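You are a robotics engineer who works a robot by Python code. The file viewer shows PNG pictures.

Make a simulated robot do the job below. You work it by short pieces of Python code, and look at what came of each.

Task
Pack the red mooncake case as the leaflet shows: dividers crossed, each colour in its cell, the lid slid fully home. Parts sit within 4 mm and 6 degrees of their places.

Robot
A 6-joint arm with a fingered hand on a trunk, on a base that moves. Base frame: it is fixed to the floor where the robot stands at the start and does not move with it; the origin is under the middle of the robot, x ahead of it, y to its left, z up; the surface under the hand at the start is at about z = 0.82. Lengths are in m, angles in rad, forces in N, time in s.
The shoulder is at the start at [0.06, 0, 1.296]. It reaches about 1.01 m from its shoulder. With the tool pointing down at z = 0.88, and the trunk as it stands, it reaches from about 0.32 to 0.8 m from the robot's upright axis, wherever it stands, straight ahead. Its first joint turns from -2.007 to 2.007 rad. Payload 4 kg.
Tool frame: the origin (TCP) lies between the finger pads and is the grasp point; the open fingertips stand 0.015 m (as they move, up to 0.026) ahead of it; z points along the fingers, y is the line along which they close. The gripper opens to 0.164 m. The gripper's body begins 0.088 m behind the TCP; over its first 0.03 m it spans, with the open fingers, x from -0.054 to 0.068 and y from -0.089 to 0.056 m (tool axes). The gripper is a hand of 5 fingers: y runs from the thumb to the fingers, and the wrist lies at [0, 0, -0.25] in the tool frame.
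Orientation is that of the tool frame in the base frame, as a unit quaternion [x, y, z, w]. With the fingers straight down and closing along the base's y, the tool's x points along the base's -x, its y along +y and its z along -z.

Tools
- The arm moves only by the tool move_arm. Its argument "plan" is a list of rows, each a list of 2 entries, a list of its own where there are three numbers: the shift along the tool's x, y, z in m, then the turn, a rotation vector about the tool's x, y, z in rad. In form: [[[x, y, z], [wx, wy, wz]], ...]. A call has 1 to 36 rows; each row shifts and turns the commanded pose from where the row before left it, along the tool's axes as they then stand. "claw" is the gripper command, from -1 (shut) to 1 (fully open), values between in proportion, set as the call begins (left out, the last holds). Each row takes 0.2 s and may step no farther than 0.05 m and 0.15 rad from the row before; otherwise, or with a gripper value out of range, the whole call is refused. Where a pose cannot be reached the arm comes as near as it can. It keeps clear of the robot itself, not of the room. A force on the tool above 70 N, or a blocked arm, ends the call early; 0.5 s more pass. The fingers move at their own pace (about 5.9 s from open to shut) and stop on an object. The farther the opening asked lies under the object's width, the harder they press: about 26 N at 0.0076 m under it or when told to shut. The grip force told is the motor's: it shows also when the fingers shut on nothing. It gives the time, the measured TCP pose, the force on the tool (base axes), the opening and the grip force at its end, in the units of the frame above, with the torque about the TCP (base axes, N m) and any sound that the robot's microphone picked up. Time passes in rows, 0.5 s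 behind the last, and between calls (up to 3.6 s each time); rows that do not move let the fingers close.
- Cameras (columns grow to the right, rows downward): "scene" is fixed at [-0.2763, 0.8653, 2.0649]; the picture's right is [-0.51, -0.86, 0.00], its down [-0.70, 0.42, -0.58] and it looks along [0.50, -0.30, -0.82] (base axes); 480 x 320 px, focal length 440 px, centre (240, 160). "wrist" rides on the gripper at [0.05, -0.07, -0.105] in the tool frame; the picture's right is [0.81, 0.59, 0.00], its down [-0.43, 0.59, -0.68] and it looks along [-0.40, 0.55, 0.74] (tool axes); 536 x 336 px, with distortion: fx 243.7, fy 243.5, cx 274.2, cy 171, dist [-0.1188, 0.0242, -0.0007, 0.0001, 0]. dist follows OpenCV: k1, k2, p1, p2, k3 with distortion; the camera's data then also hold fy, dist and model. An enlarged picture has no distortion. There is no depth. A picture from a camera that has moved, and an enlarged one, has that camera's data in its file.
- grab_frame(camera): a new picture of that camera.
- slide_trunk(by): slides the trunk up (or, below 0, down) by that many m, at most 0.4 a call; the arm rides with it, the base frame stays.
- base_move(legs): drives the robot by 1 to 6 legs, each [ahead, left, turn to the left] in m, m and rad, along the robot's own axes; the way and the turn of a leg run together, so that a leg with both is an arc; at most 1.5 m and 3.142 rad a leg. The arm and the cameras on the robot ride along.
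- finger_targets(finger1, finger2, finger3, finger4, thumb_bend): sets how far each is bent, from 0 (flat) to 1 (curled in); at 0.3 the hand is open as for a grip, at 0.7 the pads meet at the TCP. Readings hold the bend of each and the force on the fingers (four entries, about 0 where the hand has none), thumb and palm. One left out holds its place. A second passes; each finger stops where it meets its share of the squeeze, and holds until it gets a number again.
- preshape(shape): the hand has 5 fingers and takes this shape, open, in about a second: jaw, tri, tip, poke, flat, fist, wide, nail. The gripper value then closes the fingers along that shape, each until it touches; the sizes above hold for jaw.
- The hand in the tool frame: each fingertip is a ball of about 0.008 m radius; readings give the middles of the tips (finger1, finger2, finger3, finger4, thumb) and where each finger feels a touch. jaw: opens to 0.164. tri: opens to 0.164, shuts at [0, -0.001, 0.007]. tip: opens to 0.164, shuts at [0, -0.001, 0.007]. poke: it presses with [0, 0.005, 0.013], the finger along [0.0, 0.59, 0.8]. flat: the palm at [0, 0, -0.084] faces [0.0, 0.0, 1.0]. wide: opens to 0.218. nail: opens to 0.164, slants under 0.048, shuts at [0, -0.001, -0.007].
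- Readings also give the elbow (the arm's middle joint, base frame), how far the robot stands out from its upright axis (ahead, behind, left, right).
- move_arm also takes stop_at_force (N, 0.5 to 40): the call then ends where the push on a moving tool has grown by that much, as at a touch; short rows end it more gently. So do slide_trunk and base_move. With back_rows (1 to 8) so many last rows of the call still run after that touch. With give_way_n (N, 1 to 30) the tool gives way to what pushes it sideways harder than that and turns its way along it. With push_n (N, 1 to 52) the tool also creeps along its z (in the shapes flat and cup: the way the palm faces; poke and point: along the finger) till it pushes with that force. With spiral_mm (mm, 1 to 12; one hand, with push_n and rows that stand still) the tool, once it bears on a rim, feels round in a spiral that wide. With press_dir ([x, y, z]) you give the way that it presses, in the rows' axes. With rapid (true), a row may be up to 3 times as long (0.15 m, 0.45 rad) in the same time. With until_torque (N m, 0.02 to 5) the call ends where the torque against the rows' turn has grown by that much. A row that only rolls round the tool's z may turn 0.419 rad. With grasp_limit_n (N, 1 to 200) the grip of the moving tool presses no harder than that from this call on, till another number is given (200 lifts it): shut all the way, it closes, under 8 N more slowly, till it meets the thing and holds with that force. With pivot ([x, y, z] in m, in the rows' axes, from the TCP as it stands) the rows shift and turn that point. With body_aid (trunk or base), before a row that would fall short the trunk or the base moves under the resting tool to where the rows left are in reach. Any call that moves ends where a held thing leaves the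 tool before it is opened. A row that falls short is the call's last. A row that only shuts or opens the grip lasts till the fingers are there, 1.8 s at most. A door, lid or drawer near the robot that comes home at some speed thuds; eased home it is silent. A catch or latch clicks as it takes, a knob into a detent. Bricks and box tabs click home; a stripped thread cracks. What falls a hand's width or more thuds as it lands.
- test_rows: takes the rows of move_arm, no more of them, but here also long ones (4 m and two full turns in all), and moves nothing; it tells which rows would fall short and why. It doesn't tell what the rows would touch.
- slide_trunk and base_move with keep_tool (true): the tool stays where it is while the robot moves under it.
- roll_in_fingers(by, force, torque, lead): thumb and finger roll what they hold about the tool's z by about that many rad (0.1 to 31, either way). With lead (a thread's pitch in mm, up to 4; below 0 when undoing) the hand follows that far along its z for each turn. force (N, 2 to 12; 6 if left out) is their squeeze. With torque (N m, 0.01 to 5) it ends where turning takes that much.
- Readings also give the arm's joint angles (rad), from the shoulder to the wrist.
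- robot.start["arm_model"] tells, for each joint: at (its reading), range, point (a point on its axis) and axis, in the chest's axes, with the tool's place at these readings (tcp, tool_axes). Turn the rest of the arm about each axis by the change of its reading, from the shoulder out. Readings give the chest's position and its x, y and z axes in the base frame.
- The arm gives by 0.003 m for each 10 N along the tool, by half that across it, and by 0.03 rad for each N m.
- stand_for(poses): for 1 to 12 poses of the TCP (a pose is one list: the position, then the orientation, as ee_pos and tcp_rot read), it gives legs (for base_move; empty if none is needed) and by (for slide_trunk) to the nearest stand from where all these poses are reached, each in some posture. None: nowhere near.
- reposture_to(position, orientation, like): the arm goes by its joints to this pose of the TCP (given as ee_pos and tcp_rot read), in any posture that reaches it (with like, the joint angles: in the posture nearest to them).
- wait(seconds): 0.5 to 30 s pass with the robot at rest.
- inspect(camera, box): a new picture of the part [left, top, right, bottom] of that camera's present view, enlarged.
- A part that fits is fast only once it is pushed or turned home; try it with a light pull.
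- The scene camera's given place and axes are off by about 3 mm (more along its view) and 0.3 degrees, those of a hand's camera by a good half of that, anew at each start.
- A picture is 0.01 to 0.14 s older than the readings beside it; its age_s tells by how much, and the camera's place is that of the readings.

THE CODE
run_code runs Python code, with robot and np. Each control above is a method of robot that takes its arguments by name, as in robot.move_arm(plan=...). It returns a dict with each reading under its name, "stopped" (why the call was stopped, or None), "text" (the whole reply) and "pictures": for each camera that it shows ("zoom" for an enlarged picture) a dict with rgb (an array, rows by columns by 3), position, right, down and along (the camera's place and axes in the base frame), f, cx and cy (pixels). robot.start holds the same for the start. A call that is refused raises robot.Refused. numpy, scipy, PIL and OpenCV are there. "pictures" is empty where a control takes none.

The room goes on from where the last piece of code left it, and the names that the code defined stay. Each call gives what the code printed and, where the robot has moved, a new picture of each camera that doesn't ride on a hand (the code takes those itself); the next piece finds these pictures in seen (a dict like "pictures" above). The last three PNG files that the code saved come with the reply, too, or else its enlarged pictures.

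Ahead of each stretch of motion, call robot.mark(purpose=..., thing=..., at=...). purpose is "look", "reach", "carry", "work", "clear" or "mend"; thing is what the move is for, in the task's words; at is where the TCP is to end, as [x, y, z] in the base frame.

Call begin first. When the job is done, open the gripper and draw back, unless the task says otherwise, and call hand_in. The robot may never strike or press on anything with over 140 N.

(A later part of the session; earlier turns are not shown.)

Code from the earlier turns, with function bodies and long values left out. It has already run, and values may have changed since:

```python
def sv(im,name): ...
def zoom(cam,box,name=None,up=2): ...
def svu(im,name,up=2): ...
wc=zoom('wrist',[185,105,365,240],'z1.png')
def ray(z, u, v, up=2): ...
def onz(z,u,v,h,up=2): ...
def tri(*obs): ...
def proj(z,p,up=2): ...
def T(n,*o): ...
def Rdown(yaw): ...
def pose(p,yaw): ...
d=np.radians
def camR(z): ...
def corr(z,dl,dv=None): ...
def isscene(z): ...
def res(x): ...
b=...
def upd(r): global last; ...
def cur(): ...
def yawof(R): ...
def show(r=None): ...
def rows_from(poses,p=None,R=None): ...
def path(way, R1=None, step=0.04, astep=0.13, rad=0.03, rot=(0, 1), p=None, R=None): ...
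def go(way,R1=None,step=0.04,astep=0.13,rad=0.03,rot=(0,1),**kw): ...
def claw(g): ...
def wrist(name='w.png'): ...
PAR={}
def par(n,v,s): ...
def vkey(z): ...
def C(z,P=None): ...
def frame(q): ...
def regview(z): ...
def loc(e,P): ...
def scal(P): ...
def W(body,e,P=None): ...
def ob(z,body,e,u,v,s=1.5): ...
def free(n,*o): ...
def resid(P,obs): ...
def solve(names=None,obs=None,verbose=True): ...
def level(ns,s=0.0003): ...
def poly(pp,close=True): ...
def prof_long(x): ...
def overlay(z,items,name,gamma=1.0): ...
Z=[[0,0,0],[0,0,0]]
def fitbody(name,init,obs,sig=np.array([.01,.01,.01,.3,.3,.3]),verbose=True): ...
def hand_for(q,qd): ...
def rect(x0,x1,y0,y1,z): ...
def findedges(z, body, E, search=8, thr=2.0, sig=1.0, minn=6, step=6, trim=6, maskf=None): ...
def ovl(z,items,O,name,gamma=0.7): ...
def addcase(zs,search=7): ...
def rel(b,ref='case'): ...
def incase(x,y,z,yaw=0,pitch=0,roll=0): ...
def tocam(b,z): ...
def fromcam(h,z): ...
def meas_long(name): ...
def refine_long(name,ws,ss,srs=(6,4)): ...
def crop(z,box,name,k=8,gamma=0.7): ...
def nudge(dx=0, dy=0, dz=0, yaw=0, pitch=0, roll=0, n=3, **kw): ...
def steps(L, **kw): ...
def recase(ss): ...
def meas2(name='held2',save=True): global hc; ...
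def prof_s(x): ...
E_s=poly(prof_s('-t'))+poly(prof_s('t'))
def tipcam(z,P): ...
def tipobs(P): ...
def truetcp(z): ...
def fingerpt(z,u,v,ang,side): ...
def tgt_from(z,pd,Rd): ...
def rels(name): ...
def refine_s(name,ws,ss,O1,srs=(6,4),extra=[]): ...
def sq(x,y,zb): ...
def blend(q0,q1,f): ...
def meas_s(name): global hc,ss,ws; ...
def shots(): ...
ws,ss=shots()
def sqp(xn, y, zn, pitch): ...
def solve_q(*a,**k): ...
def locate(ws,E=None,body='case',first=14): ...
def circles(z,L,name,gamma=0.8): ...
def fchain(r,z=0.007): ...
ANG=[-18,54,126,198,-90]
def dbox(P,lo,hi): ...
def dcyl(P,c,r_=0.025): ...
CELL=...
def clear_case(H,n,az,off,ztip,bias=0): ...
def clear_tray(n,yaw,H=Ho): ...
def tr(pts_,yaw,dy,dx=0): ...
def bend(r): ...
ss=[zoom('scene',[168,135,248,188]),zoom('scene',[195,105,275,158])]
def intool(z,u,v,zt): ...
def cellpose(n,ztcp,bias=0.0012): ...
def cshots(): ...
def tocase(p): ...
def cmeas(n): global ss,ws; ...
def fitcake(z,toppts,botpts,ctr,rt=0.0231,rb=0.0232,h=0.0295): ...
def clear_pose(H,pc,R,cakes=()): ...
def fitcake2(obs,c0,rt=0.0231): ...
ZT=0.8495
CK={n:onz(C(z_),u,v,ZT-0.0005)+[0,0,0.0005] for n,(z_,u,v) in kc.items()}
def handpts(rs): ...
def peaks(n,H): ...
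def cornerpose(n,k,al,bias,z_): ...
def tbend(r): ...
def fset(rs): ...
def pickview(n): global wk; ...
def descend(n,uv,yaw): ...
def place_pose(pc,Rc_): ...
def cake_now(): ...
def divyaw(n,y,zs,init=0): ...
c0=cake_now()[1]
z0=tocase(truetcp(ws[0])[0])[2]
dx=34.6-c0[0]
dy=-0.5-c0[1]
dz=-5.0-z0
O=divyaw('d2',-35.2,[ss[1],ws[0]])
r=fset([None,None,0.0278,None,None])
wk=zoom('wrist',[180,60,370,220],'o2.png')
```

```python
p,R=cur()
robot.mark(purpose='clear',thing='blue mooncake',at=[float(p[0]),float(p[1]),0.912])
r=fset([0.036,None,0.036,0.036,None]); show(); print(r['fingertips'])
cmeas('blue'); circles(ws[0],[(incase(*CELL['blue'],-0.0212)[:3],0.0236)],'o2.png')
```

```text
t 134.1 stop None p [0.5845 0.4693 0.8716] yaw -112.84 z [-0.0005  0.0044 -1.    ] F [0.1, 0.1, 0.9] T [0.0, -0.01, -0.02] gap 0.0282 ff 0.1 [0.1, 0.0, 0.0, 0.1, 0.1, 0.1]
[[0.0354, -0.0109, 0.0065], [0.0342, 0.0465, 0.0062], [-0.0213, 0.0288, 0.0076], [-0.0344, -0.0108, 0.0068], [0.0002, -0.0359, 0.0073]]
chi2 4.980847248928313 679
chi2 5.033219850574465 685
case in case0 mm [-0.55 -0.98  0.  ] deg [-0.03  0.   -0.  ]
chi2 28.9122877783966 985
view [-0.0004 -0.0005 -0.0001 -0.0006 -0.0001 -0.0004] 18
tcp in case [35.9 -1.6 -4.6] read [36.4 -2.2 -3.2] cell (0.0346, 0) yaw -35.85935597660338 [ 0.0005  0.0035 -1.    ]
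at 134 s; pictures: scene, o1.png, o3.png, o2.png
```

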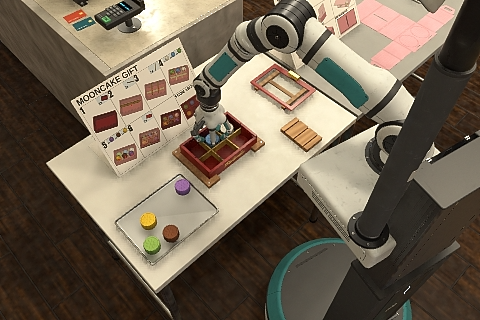

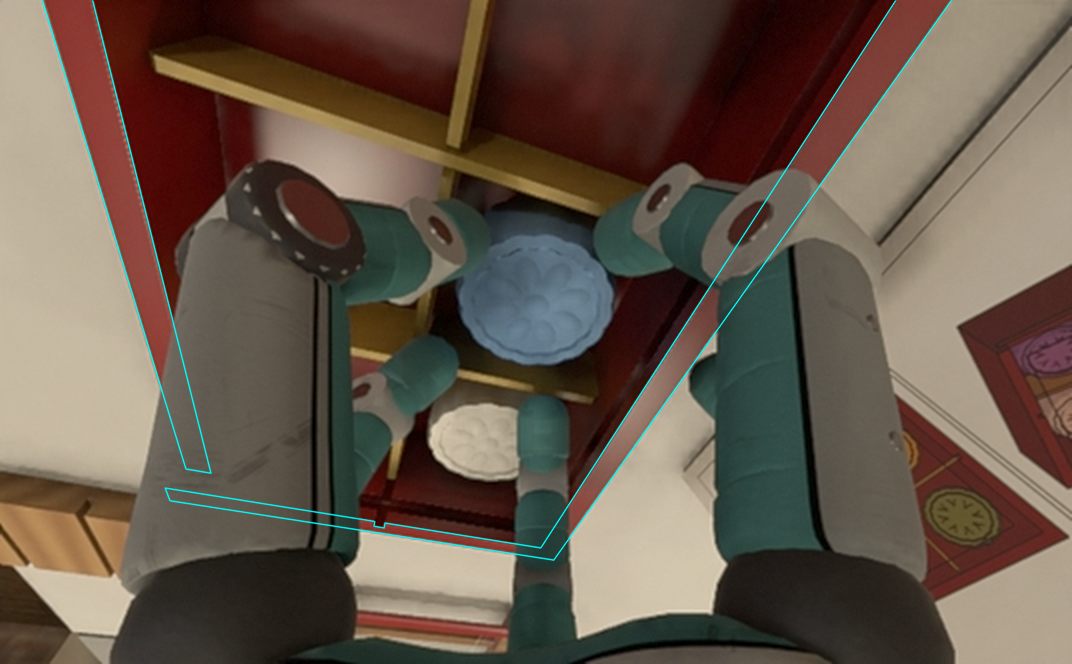

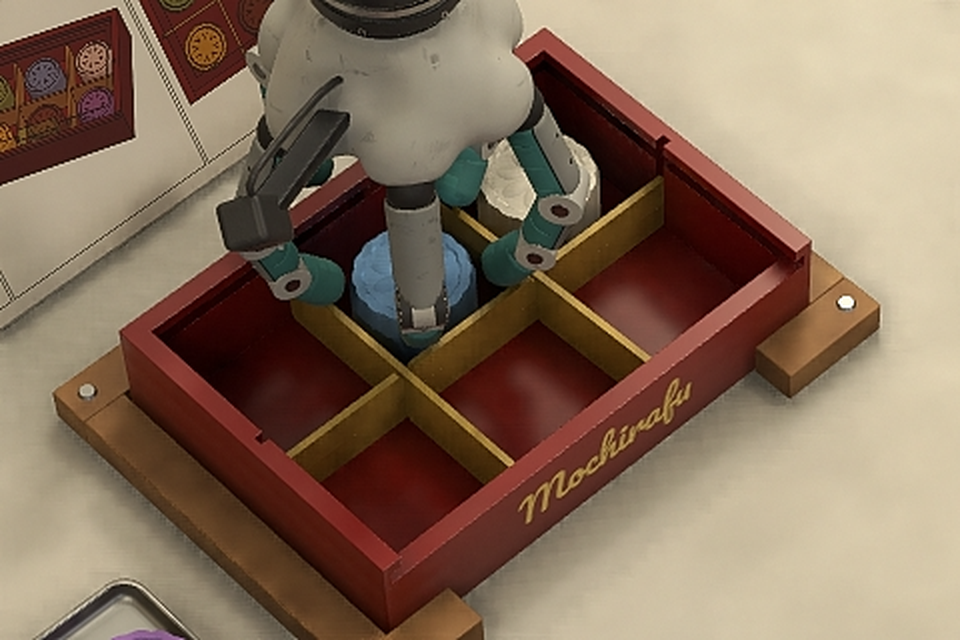

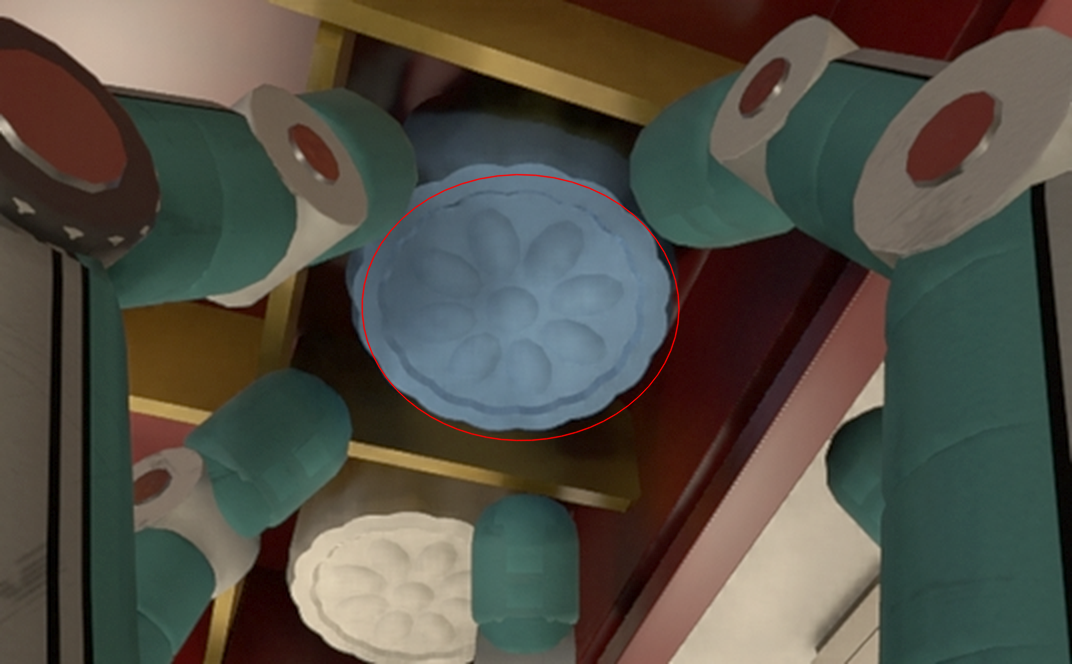

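```python
LP=[tri((C(b),*s_),(C(wc),*w_)) for s_,w_ in (((703,473),(164,505)),((569,567),(326,580)),((654,370),(102,634)))]
LP=[tocase(p_)/1000 for p_,e in LP if print(tocase(p_),e) is None]
ln=np.cross(LP[1]-LP[0],LP[2]-LP[0]); ln/=np.linalg.norm(ln); ln*=-np.sign(ln[0]); print(ln)
def handpts(rs):
    out=[]
    for k,(a,r_) in enumerate(zip(ANG,rs)):
        if r_>0.095: 
            tp=np.array([r_,np.interp(r_,[0.09,0.108,0.118],[0.007,-0.003,-0.0106])]); b0=np.array([0.045,-0.084]); P=np.array([b0+(tp-b0)*f for f in (0,.45,.78,1)])
        elif k==4 and r_<0.045: P=np.array([[0.045,-0.084],[r_+0.031,-0.044],[r_+0.012,-0.016],[r_,0.007]])
        else: P=fchain(r_)
        e=np.array([np.cos(d(a)),np.sin(d(a))]); w_=0.0007*(k==4)
        for i,(ra,rb) in enumerate(((0.011,0.0105),(0.0105,0.0085),(0.0085,0.0085))):
            for f in np.linspace(0,1,12):
                q=P[i]*(1-f)+P[i+1]*f; out.append([*(q[0]*e),q[1],ra*(1-f)+rb*f+w_,k])
    return np.array(out)
Ht=np.vstack([handpts([0.118,0.037,0.037,0.118,0.037]),handpts([0.10,0.037,0.037,0.10,0.037])])
for n in ('green','purple','brown'): print(n,peaks(n,Ht))
for r1 in (0.118,0.09):
    H=handpts([r1,0.034,0.034,r1,0.034])
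    for al in (0,5,9):
        for bias in (0,0.002):
            zs=[z_ for z_ in np.arange(-0.012,0.02,0.0005) if clear_pose(H,*cornerpose('green',4,al,bias,z_),['white','blue']).min()>0.3]
            pc,Rc_=cornerpose('green',4,al,bias,zs[0])
            print(al,bias,round(zs[0]*1000,1),clear_pose(H,pc,Rc_,['white','blue']),'leaflet',round(((pc+H[:,:3]@Rc_.T-LP[0])@ln-H[:,3]).min()*1000,1))
```

```text
Traceback (most recent call last):
  File "code109", line 2, in <module>
    LP=[tri((C(b),*s_),(C(wc),*w_)) for s_,w_ in (((703,473),(164,505)),((569,567),(326,580)),((654,370),(102,634)))]
             ~^^^
  File "code13", line 11, in C
    return corr(z,P['ds']) if isscene(z) else corr(z,P['dw'],P.get(vkey(z)))
                              ~~~~~~~^^^
  File "code9", line 19, in isscene
    def isscene(z): return z['position'][2]>2
                           ~^^^^^^^^^^^^
TypeError: tuple indices must be integers or slices, not str
at 134 s; pictures: none, as the robot has not moved
```

```python
zlf=zoom('scene',[135,40,215,130])
LP=[tri((C(zlf),*s_),(C(wc),*w_)) for s_,w_ in (((703,473),(164,505)),((569,567),(326,580)),((654,370),(102,634)))]
LP=[tocase(p_)/1000 for p_,e in LP if print(tocase(p_),e) is None]
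ln=np.cross(LP[1]-LP[0],LP[2]-LP[0]); ln/=np.linalg.norm(ln); ln*=-np.sign(ln[0]); print(ln)
def handpts(rs):
    out=[]
    for k,(a,r_) in enumerate(zip(ANG,rs)):
        if r_>0.095: 
            tp=np.array([r_,np.interp(r_,[0.09,0.108,0.118],[0.007,-0.003,-0.0106])]); b0=np.array([0.045,-0.084]); P=np.array([b0+(tp-b0)*f for f in (0,.45,.78,1)])
        elif k==4 and r_<0.045: P=np.array([[0.045,-0.084],[r_+0.031,-0.044],[r_+0.012,-0.016],[r_,0.007]])
        else: P=fchain(r_)
        e=np.array([np.cos(d(a)),np.sin(d(a))]); w_=0.0007*(k==4)
        for i,(ra,rb) in enumerate(((0.011,0.0105),(0.0105,0.0085),(0.0085,0.0085))):
            for f in np.linspace(0,1,12):
                q=P[i]*(1-f)+P[i+1]*f; out.append([*(q[0]*e),q[1],ra*(1-f)+rb*f+w_,k])
    return np.array(out)
Ht=np.vstack([handpts([0.118,0.037,0.037,0.118,0.037]),handpts([0.10,0.037,0.037,0.10,0.037])])
for n in ('green','purple','brown'): print(n,peaks(n,Ht))
for r1 in (0.118,0.09):
    H=handpts([r1,0.034,0.034,r1,0.034])
    for al in (0,5,9):
        for bias in (0,0.002):
            zs=[z_ for z_ in np.arange(-0.012,0.02,0.0005) if clear_pose(H,*cornerpose('green',4,al,bias,z_),['white','blue']).min()>0.3]
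            pc,Rc_=cornerpose('green',4,al,bias,zs[0])
            print(al,bias,round(zs[0]*1000,1),clear_pose(H,pc,Rc_,['white','blue']),'leaflet',round(((pc+H[:,:3]@Rc_.T-LP[0])@ln-H[:,3]).min()*1000,1))
```

```text
[159.8 -82.4 -20.9] [0.0, 0.0]
[159.9   8.  -21.5] [0.0003, 0.0003]
[191.5 -81.8  32. ] [0.0, 0.0]
[-0.8578  0.0044  0.514 ]
green [(-174, 6.0), (-96, 12.0), (-40, 13.2), (50, 13.1), (104, 13.6)]
purple [(-212, 25.6), (-118, 50.0), (-68, 25.6), (98, 50.0)]
brown [(-204, 22.9), (-134, 21.8), (-60, 20.8), (12, 21.7), (84, 22.3)]
0 0 10.5 [52.5 17.  17.  52.4  0.4] leaflet 30.7
0 0.002 6.5 [48.7 13.  13.  48.5  0.4] leaflet 29.9
5 0 8.5 [51.3 12.6 12.6 51.2  0.5] leaflet 31.9
5 0.002 4.0 [47.1  8.1  8.1 46.9  0.4] leaflet 30.8
9 0 6.0 [49.5  8.3  8.3 49.4  0.4] leaflet 32.5
9 0.002 1.5 [45.2  3.8  3.8 45.1  0.4] leaflet 31.4
0 0 10.5 [28.9 17.  17.  28.7  0.4] leaflet 43.1
0 0.002 6.5 [26.2 13.  13.  26.1  0.4] leaflet 42.3
5 0 8.5 [28.8 12.6 12.6 28.6  0.5] leaflet 43.1
5 0.002 4.0 [25.7  8.1  8.1 25.6  0.4] leaflet 42.0
9 0 6.0 [28.1  8.3  8.3 28.   0.4] leaflet 42.6
9 0.002 1.5 [24.9  3.8  3.8 24.8  0.4] leaflet 41.5
at 134 s; pictures: 554_zoom.png
```

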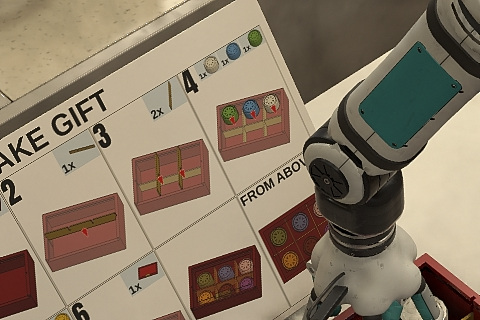

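```python
p,R=cur()
robot.mark(purpose='clear',thing='blue mooncake',at=[float(p[0]),float(p[1]),0.915])
r=go([[p[0],p[1],0.915]],R,step=0.015)
if r['stopped'] is None:
    g=CK['green'].copy(); g[2]=0.880
    robot.mark(purpose='reach',thing='green mooncake',at=[float(g[0]),float(g[1]),ZT+0.0012])
    r=go([[p[0]-0.03,p[1]+0.04,0.935],[g[0],g[1],0.93],g],Rdown(d(-174)),step=0.03,claw=claw(0.058))
    print(r['text'])
    pickview('green'); zoom('scene',[175,108,265,180],'o2.png')
```

```text
6 rows t 135.6 stop None p [0.5846 0.4696 0.9141] yaw -112.84 z [-0.0005  0.0044 -1.    ] F [-1.6, -0.1, -0.2] T [0.01, 0.02, -0.05] gap 0.0282 ff 0.1 [0.0, 0.0, 0.1, 0.0, 0.1, 0.1]
19 rows t 139.9 stop None p [0.3304 0.8183 0.8808] yaw -173.93 z [-0.0001  0.002  -1.    ] F [0.7, -0.8, -0.4] T [0.04, 0.03, -0.01] gap 0.0583 ff 0.1 [0.1, 0.0, 0.1, 0.0, 0.1, 0.0]
time: 139.9
ee_pos: [0.3304, 0.8183, 0.8808]
tcp_rot: [0.999, 0.053, 0.0, -0.001]
force: [0.7, -0.8, -0.4]
ft_torque: [0.04, 0.03, -0.01]
finger_gap: 0.0583
finger_force: 0.1
shape: tri
bend: [0.0, 0.56, 0.56, 0.0, 0.56]
finger forces: [0.1, 0.0, 0.1, 0.0, 0.1, 0.0]
fingertips: [[0.1115, -0.0358, -0.0095], [0.0217, 0.0304, 0.0074], [-0.0217, 0.0292, 0.006], [-0.1121, -0.0376, -0.011], [-0.0002, -0.0369, 0.0059]]
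joint angles: [-1.152, 1.169, 0.0, 1.206, -0.002, 0.761, 2.609]
elbow: [0.2015, 0.5339, 1.4009]
joints allow a turn about the tool's z of: [0.349, -5.585]
trunk travel left (down, up): [-0.824, 0.166]
robot x, y, heading: [-0.0029, 0.2258, -0.01]
stands out: [0.445, 0.308, 0.698, 0.308]
chest position: [0.0022, 0.229, 1.2956]
chest axes: [[1.0, -0.0072, -0.0007], [0.0072, 1.0, -0.0033], [0.0008, 0.0033, 1.0]]
at 140 s; pictures: scene, o1.png, o2.png
```

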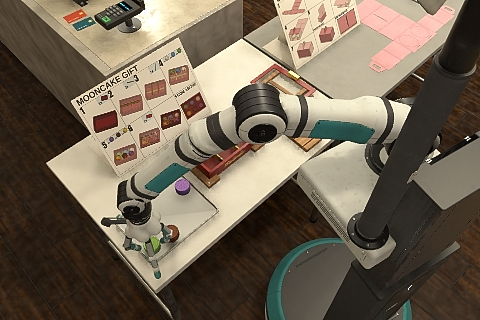

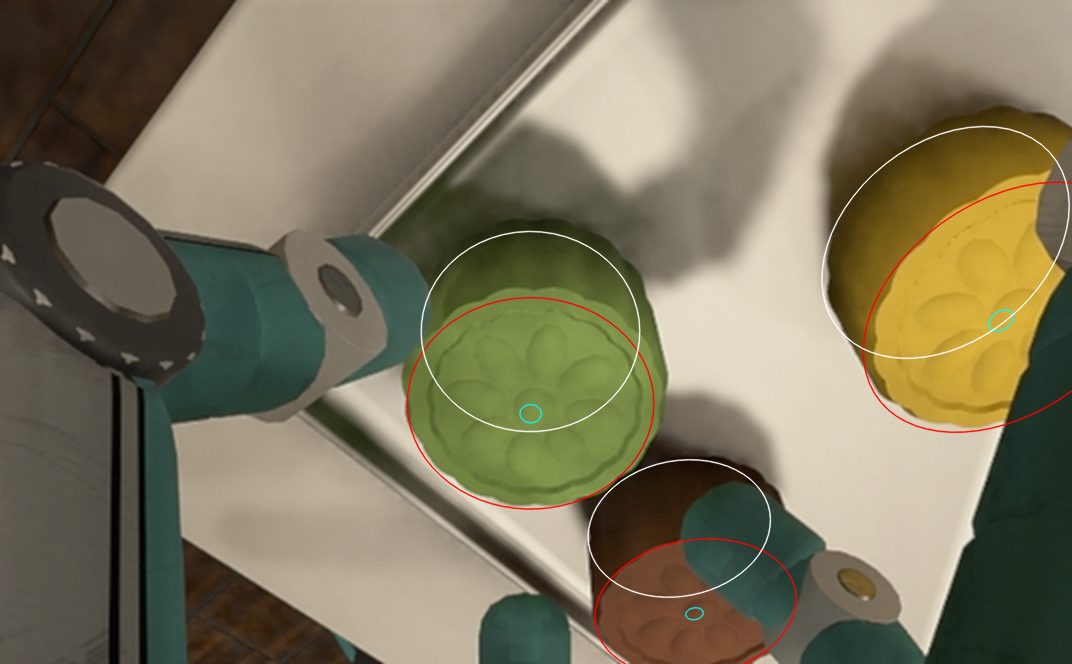

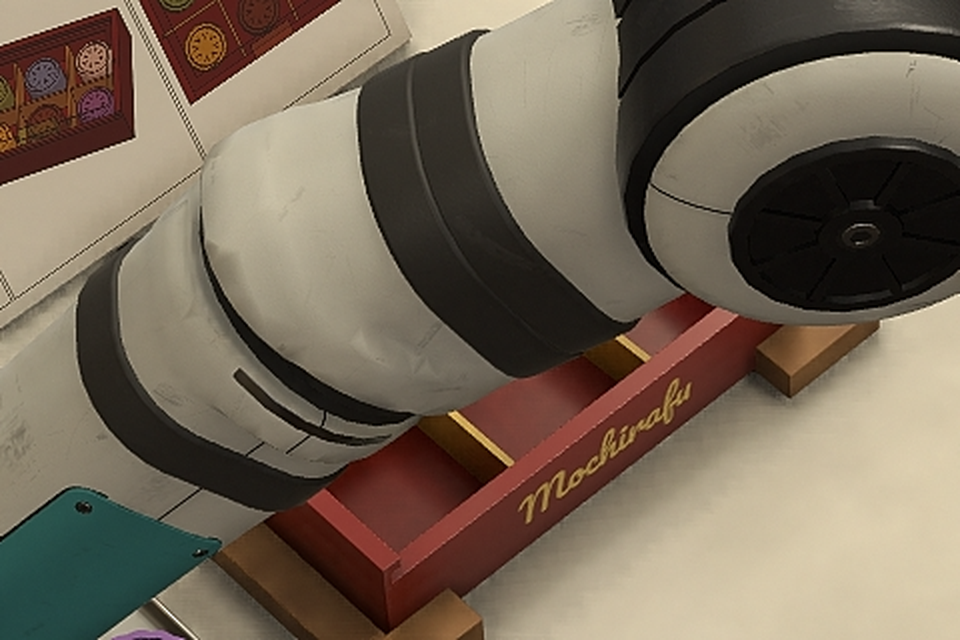

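```python
z1=zoom('wrist',[235,70,315,165],'o1.png')
print(z1['rgb'].shape, {k:v for k,v in z1.items() if k!='rgb'})
svu(wk['rgb'],'o2.png')
zs=zoom('scene',[115,195,205,275],'o3.png')
print(truetcp(wk),cur())
for uv in [(414,396),(651,396),(532,288),(532,503),(533,405)]: print(onz(C(wk),*uv,ZT))
```

```text
(332, 536, 3) {'position': array([0.3731, 0.8942, 0.9853]), 'right': array([ 0.867 , -0.4983,  0.0016]), 'down': array([-0.368 , -0.6382,  0.6762]), 'along': array([-0.336 , -0.5869, -0.7367]), 'f': 829.4, 'cx': 265.1, 'cy': 352.0, 'age_s': 0.031}
(array([0.3305, 0.8198, 0.8801]), array([[ 0.9943,  0.1065,  0.0024],
       [ 0.1065, -0.9943,  0.001 ],
       [ 0.0025, -0.0007, -1.    ]])) (array([0.3304, 0.8183, 0.8808]), array([[ 0.9944,  0.1058, -0.0001],
       [ 0.1058, -0.9944,  0.002 ],
       [ 0.0001, -0.002 , -1.    ]]))
[0.3133 0.8316 0.8495]
[0.3513 0.8097 0.8495]
[0.3426 0.8389 0.8495]
[0.3196 0.7987 0.8495]
[0.3314 0.8189 0.8495]
at 140 s; pictures: o1.png, o2.png, o3.png
```

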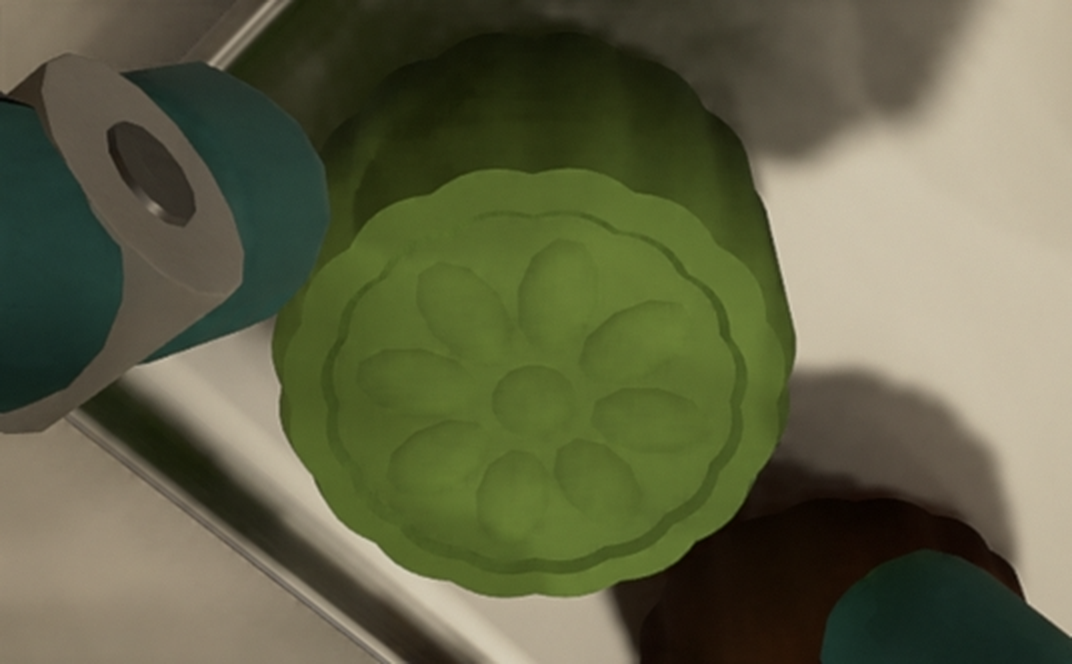

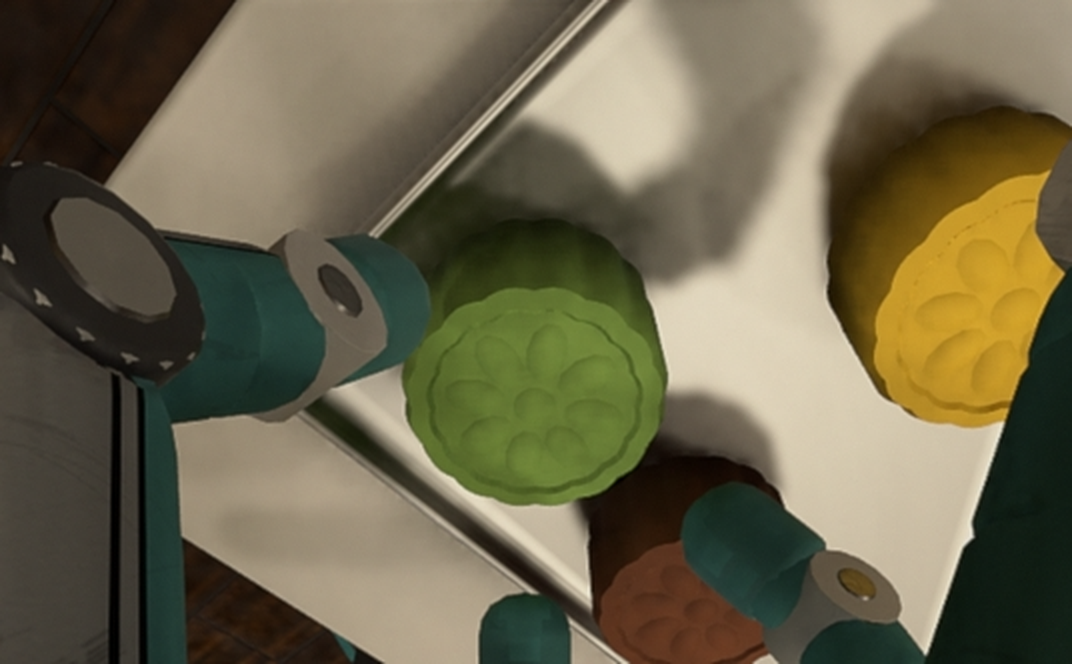

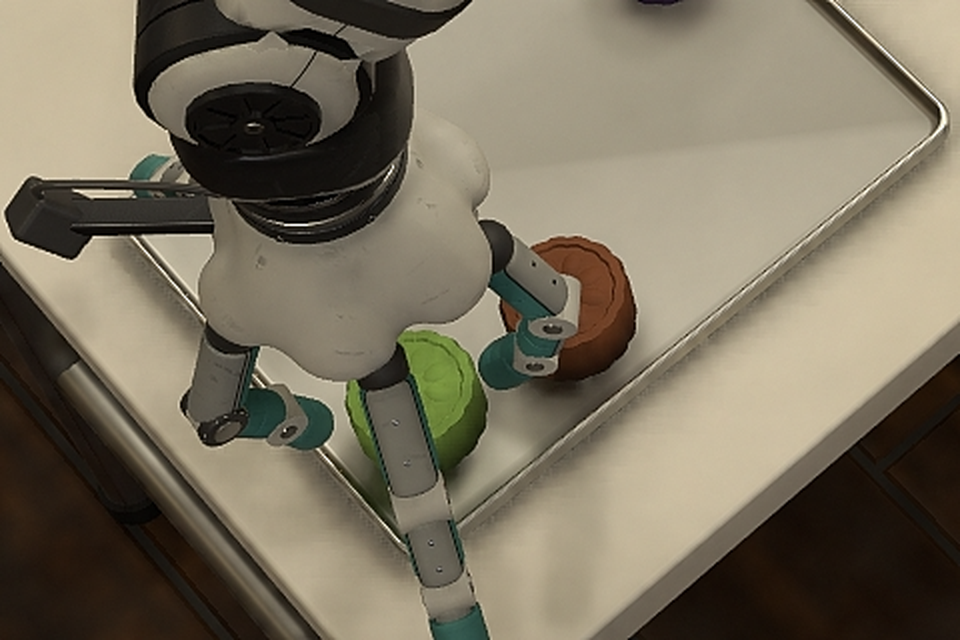

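```python
r=descend('green',(534,405),-174)
zz=zoom('wrist',[180,60,370,220],'o1.png')
```

```text
cake [0.0015 0.0012 0.0012]
6 rows t 141.4 stop None p [0.3318 0.8178 0.8523] yaw -174.38 z [ 0.  0. -1.] F [-0.4, -0.1, -0.1] T [-0.01, -0.02, 0.0] gap 0.0583 ff 0.1 [0.0, 0.1, 0.0, 0.0, 0.0, 0.1]
at 141 s; pictures: scene, o1.png
```

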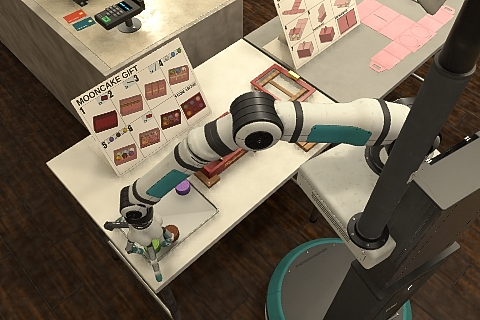

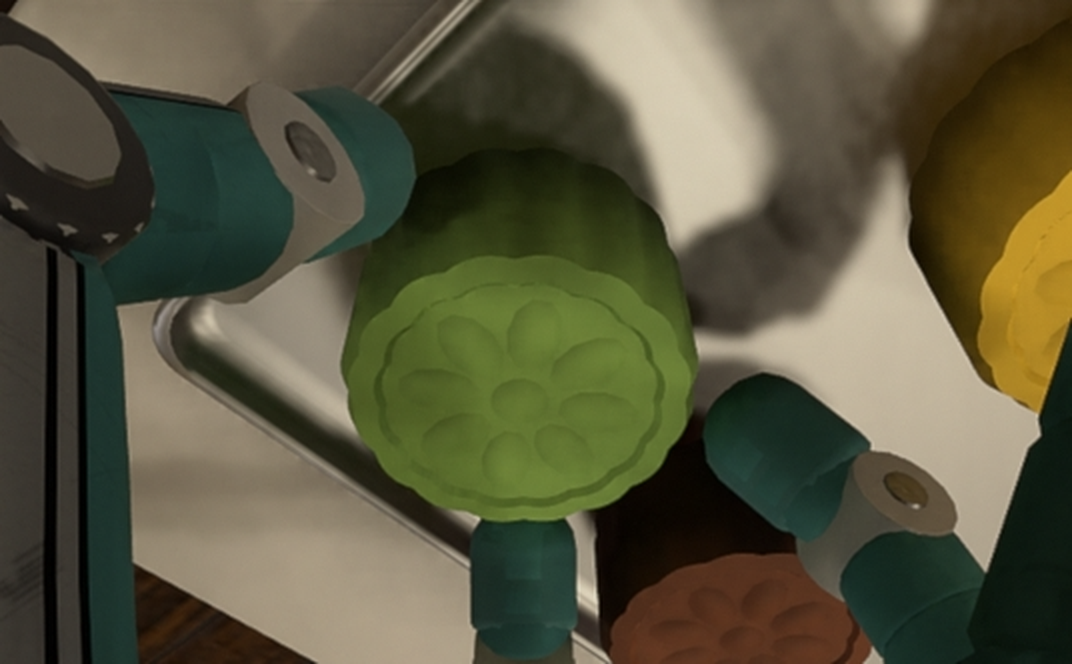

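```python
r=upd(robot.move_arm(plan=[Z]*3,claw=claw(0.036),grasp_limit_n=8)); show(); print(r['fingertips'],r['bend'])
zz=zoom('wrist',[180,60,370,220],'o1.png')
```

```text
t 143.1 stop None p [0.3318 0.8178 0.8522] yaw -174.38 z [ 0.  0. -1.] F [-0.7, 0.1, 0.4] T [0.01, 0.02, 0.01] gap 0.0457 ff 7.3 [0.0, 3.7, 3.5, 0.1, 5.9, 0.1]
    touch: [-, [0.0138, 0.0193, 0.0059], [-0.0148, 0.0203, 0.0063], -, [0.0001, -0.0238, 0.0059]]
[[0.0988, -0.0326, 0.0001], [0.0178, 0.0235, 0.0062], [-0.0175, 0.024, 0.0058], [-0.0959, -0.0297, 0.0017], [0.0003, -0.0285, 0.0062]] [0.17, 0.59, 0.59, 0.21, 0.59]
at 143 s; pictures: scene, o1.png
```

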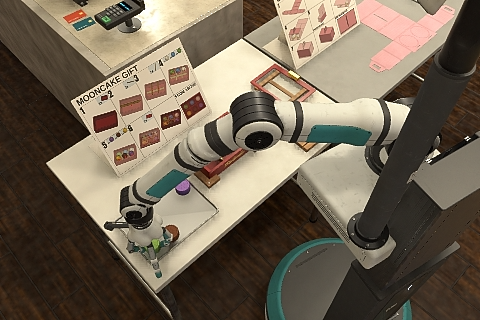

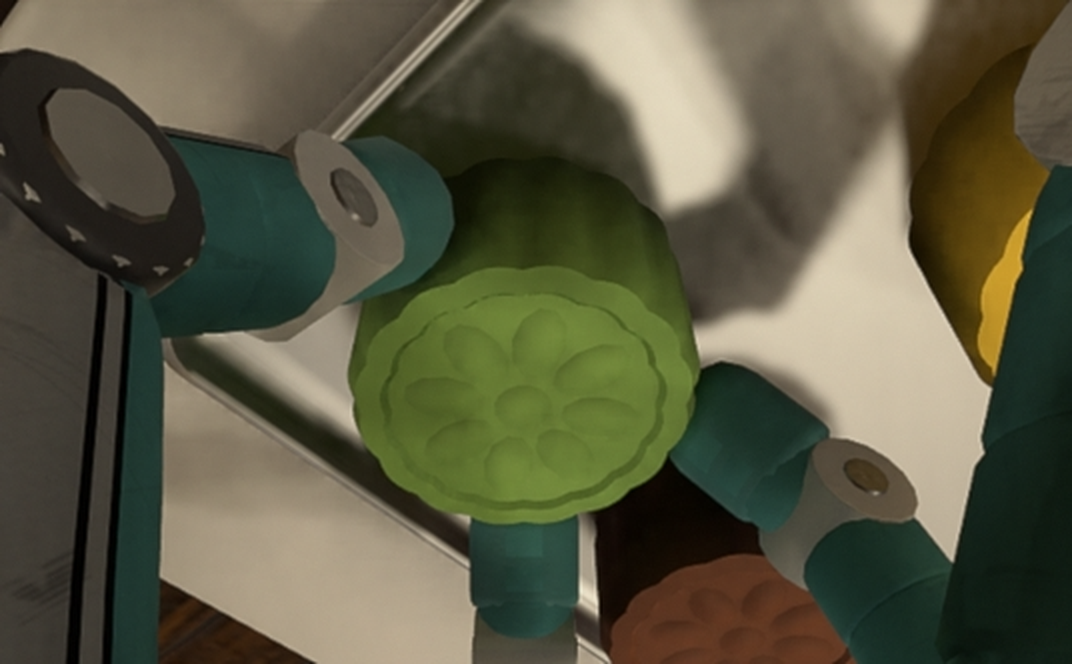

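```python
for rr in (0.029,0.033,0.035):
    H=handpts([0.09,rr,rr,0.09,rr])
    for al,b,z_ in ((0,0.001,0.008),(5,0.002,0.004),(5,0.001,0.005),(7,0.002,0.002)):
        pc,Rc_=cornerpose('green',4,al,b,z_); print(rr,al,b,z_,clear_pose(H,pc,Rc_,('white','blue')))
pc,Rc_=cornerpose('green',4,5,0.002,0.004); pd,Rd=place_pose(pc,Rc_); print(pd,yawof(Rd))
robot.mark(purpose='carry',thing='green mooncake',at=list(map(float,pd)))
p,R=cur()
r=go([[p[0],p[1],0.935],[pd[0],pd[1],0.94],pd+[0,0,0.036]],Rd,step=0.03,rot=(0.12,0.9))
print(r['fingertips'])
cmeas('green')
```

```text
0.029 0 0.001 0.008 [27.4 14.8 14.8 27.2  3.6]
0.029 5 0.002 0.004 [25.7  8.8  8.8 25.6  3.7]
0.029 5 0.001 0.005 [26.8  9.9 10.  26.6  3.3]
0.029 7 0.002 0.002 [25.1  6.1  6.2 24.9  3.4]
0.033 0 0.001 0.008 [27.4 14.5 14.5 27.2  0.9]
0.033 5 0.002 0.004 [25.7  8.2  8.2 25.6  1.1]
0.033 5 0.001 0.005 [26.8  9.2  9.2 26.6  0.7]
0.033 7 0.002 0.002 [25.1  5.3  5.3 24.9  0.9]
0.035 0 0.001 0.008 [27.4 14.2 14.5 27.2 -0.4]
0.035 5 0.002 0.004 [25.7  8.1  8.1 25.6 -0.2]
0.035 5 0.001 0.005 [26.8  9.1  9.1 26.6 -0.6]
0.035 7 0.002 0.002 [25.1  5.1  5.1 24.9 -0.4]
[0.5658 0.5366 0.8788] 147.89558239807272
18 rows t 147.2 stop None p [0.5681 0.5369 0.9116] yaw 148.17 z [ 0.0466  0.076  -0.996 ] F [-0.1, 0.4, -0.1] T [-0.03, 0.0, -0.03] gap 0.0457 ff 7.8 [0.0, 3.7, 3.5, 0.0, 5.7, 0.1]
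    touch: [-, [0.0145, 0.019, 0.006], [-0.015, 0.0202, 0.0057], -, [0.0003, -0.0235, 0.0052]]
[[0.0946, -0.0311, 0.0035], [0.0178, 0.0235, 0.0062], [-0.0175, 0.024, 0.0058], [-0.0902, -0.0293, 0.0049], [0.0003, -0.0285, 0.0062]]
chi2 7.052673800735438 620
chi2 6.587817257522888 623
case in case0 mm [-0.55 -0.99  0.  ] deg [-0.03  0.   -0.  ]
chi2 171.16865481129702 1192
view [-0.002  -0.0001 -0.0019  0.0005 -0.     -0.0015] 25
tcp in case [33.7 66.7 36.7] read [35.5 67.4 36.8] cell (0.0346, 0.069) yaw 225.2111758553795 [ 0.0463  0.0771 -0.9959]
at 147 s; pictures: scene, o1.png, o2.png, o3.png
```

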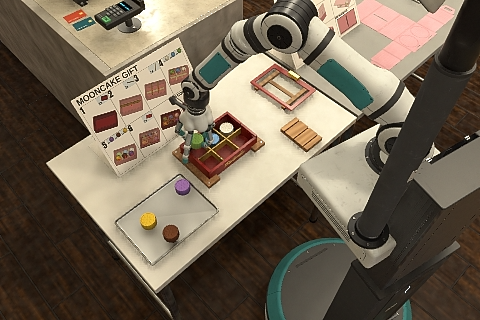

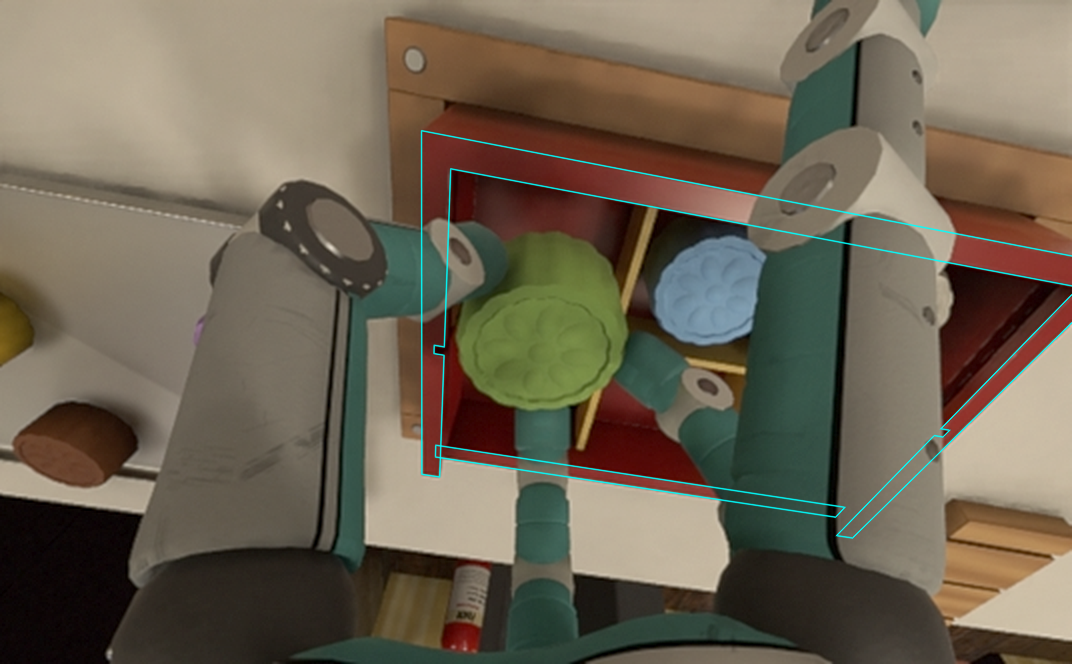

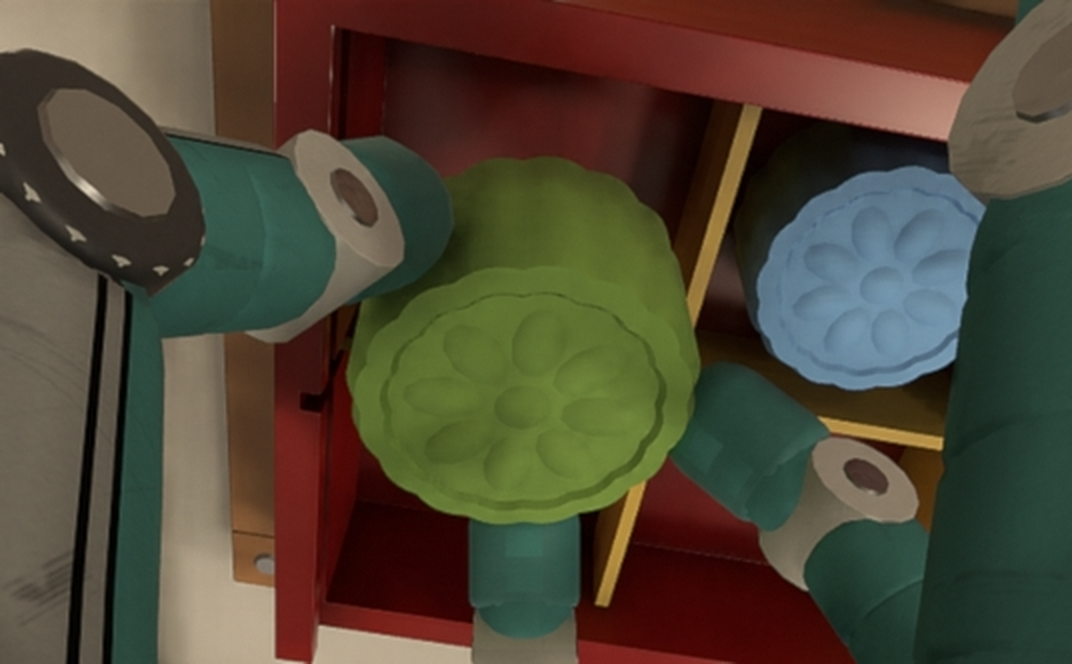

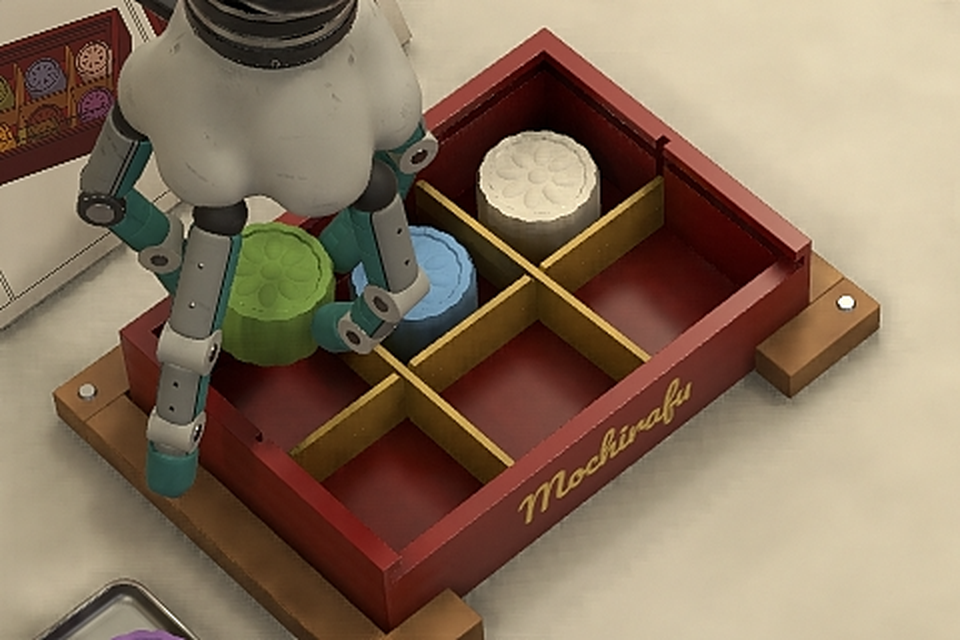

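```python
ct,cn=fitcake(ws[0],[(353,405),(370,452),(410,490),(470,517),(545,524),(610,505),(655,470),(688,420),(690,370),(660,325),(615,285),(550,268),(490,268),(425,290),(378,335)],[(500,158),(555,157),(615,178),(660,215),(455,177)],(523,407),rt=0.0236,rb=0.0238,h=0.0285)
print(cake_now())
ct,cn=fitcake(ws[0],[(353,405),(370,452),(410,490),(470,517),(545,524),(610,505),(655,470),(688,420),(690,370),(660,325),(615,285),(550,268),(490,268),(425,290),(378,335)],[(500,158),(555,157),(615,178),(660,215),(455,177)],(523,407),rt=0.0231,rb=0.0235,h=0.0285)
print(cake_now())
zs=zoom('scene',[175,108,265,180]); 
```

```text
top [-1.3  1.5  0.5] axis [ 0.0269 -0.0127  0.9996] tilt 1.7 24.420331318965864
(array([31.8, 66.6, 36. ]), array([34.4, 68.2,  7.7]))
top [-0.6  0.4 -1.1] axis [ 0.0207 -0.0029  0.9998] tilt 1.2 22.824443945379294
(array([33. , 66.7, 37.7]), array([35.3, 68.2,  9.3]))
at 147 s; pictures: 580_zoom.png
```

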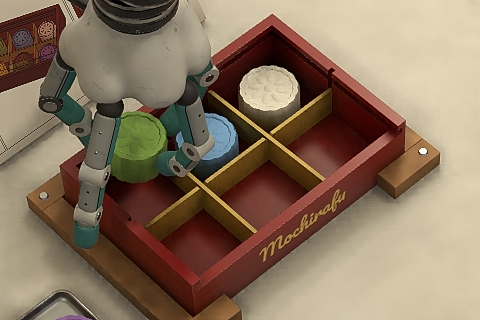

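```python
ct,cn=np.array([-1,1,0.])/1000,np.array([0.02,-0.005,1.])
pd,Rd=place_pose([0.0338,0.0674,0.0052],Rc_); pd2,Rd2=tgt_from(ws[0],pd,Rd)
r=go([pd2],cur()[1],step=0.008,stop_at_force=4)
cmeas('green'); print(cake_now())
```

```text
7 rows t 149.0 stop None p [0.5682 0.5368 0.8829] yaw 148.17 z [ 0.0466  0.076  -0.996 ] F [0.1, -0.4, -0.5] T [-0.03, -0.02, 0.01] gap 0.0457 ff 7.3 [0.0, 3.8, 3.6, 0.0, 5.8, 0.1]
    touch: [-, [0.0138, 0.0188, 0.0061], [-0.0154, 0.0193, 0.0062], -, [0.0005, -0.0238, 0.006]]
chi2 7.076233122005724 615
chi2 7.24111996283397 621
case in case0 mm [-0.56 -0.99  0.  ] deg [-0.02  0.   -0.  ]
chi2 152.80527670836804 1264
view [-0.0023 -0.0002 -0.0007  0.0003 -0.001  -0.0007] 25
tcp in case [33.5 68.5  6.1] read [35.6 67.2  8.1] cell (0.0346, 0.069) yaw 225.17343134247108 [ 0.0457  0.0771 -0.9959]
(array([32. , 68.5,  6. ]), array([ 34.3,  70.1, -22.4]))
at 149 s; pictures: scene, o1.png, o2.png, o3.png
```

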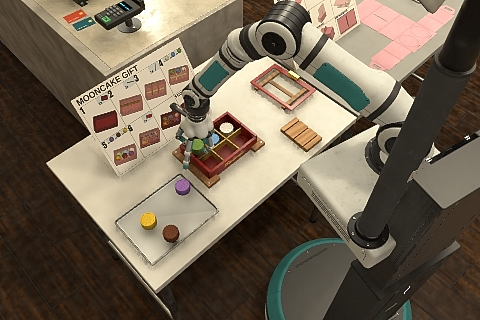

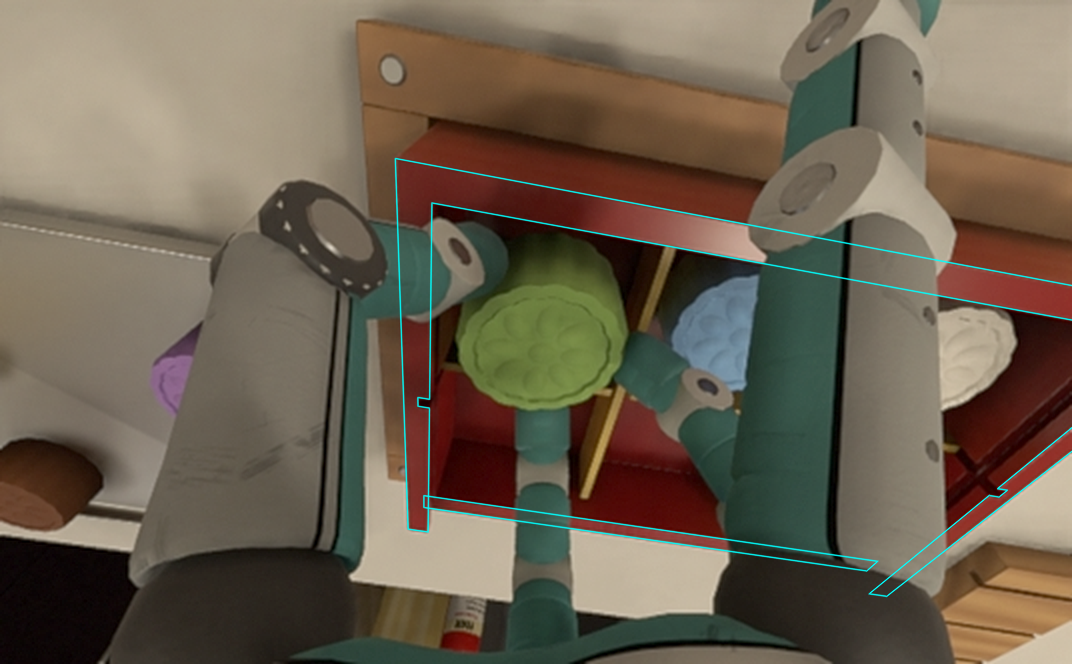

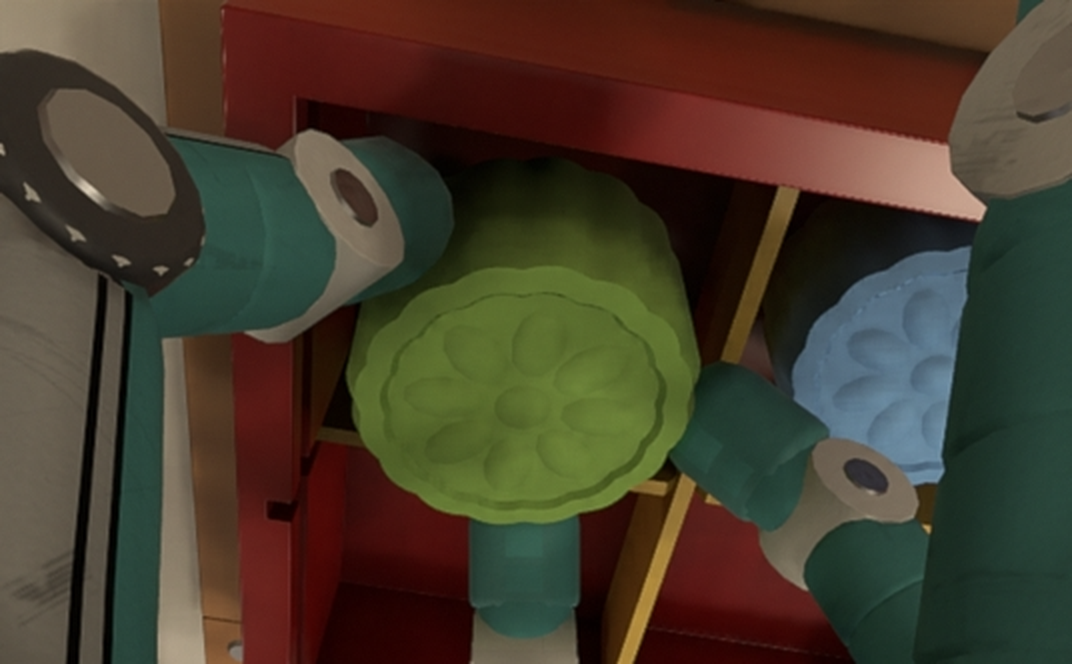

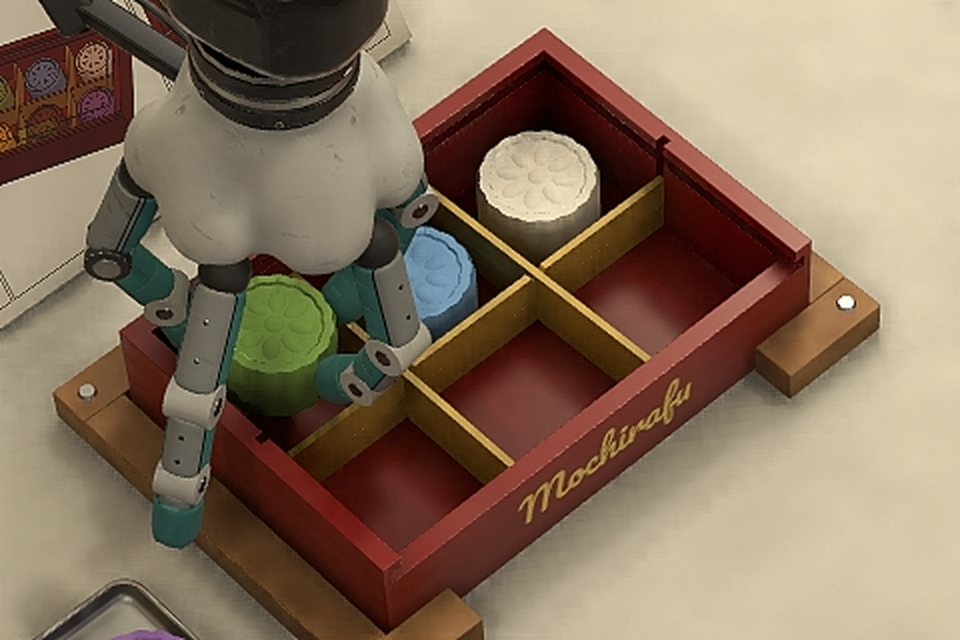

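```python
p,R=cur(); robot.mark(purpose='clear',thing='green mooncake',at=[float(p[0]),float(p[1]),0.92])
r=upd(robot.move_arm(plan=[Z],claw=claw(0.053))); show(); print(r['fingertips'])
cmeas('green')
o,Rc=frame(PAR['case'])
def cellcirc(z,name,names):
    o,Rc=frame(PAR['case']); circles(z,[x for m in names for x in ((o+Rc@np.r_[CELL[m],-0.0212],0.0236),(o+Rc@np.r_[CELL[m],-0.0212],0.004),(o+Rc@np.r_[CELL[m],-0.0212],0.0004))],name)
cellcirc(ws[0],'o2.png',['green','blue'])
```

```text
t 150.3 stop None p [0.5682 0.5367 0.8834] yaw 148.17 z [ 0.0466  0.076  -0.996 ] F [0.3, 0.9, -0.1] T [-0.02, 0.0, -0.02] gap 0.0533 ff 0.1 [0.0, 0.0, 0.0, 0.0, 0.1, 0.1]
[[0.1069, -0.0349, -0.0055], [0.0201, 0.0285, 0.0067], [-0.0199, 0.0273, 0.0058], [-0.1074, -0.0346, -0.0046], [0.0007, -0.0343, 0.0054]]
chi2 5.619585183304929 597
chi2 6.867340495447732 613
case in case0 mm [-0.55 -0.97  0.  ] deg [-0.02  0.   -0.  ]
chi2 160.12204519695288 1248
view [-0.0023 -0.0001 -0.0006  0.0005 -0.001  -0.0009] 25
tcp in case [33.4 68.4  6.6] read [35.5 67.1  8.6] cell (0.0346, 0.069) yaw 225.16504719217662 [ 0.0458  0.0775 -0.9959]
at 150 s; pictures: scene, o1.png, o3.png, o2.png
```

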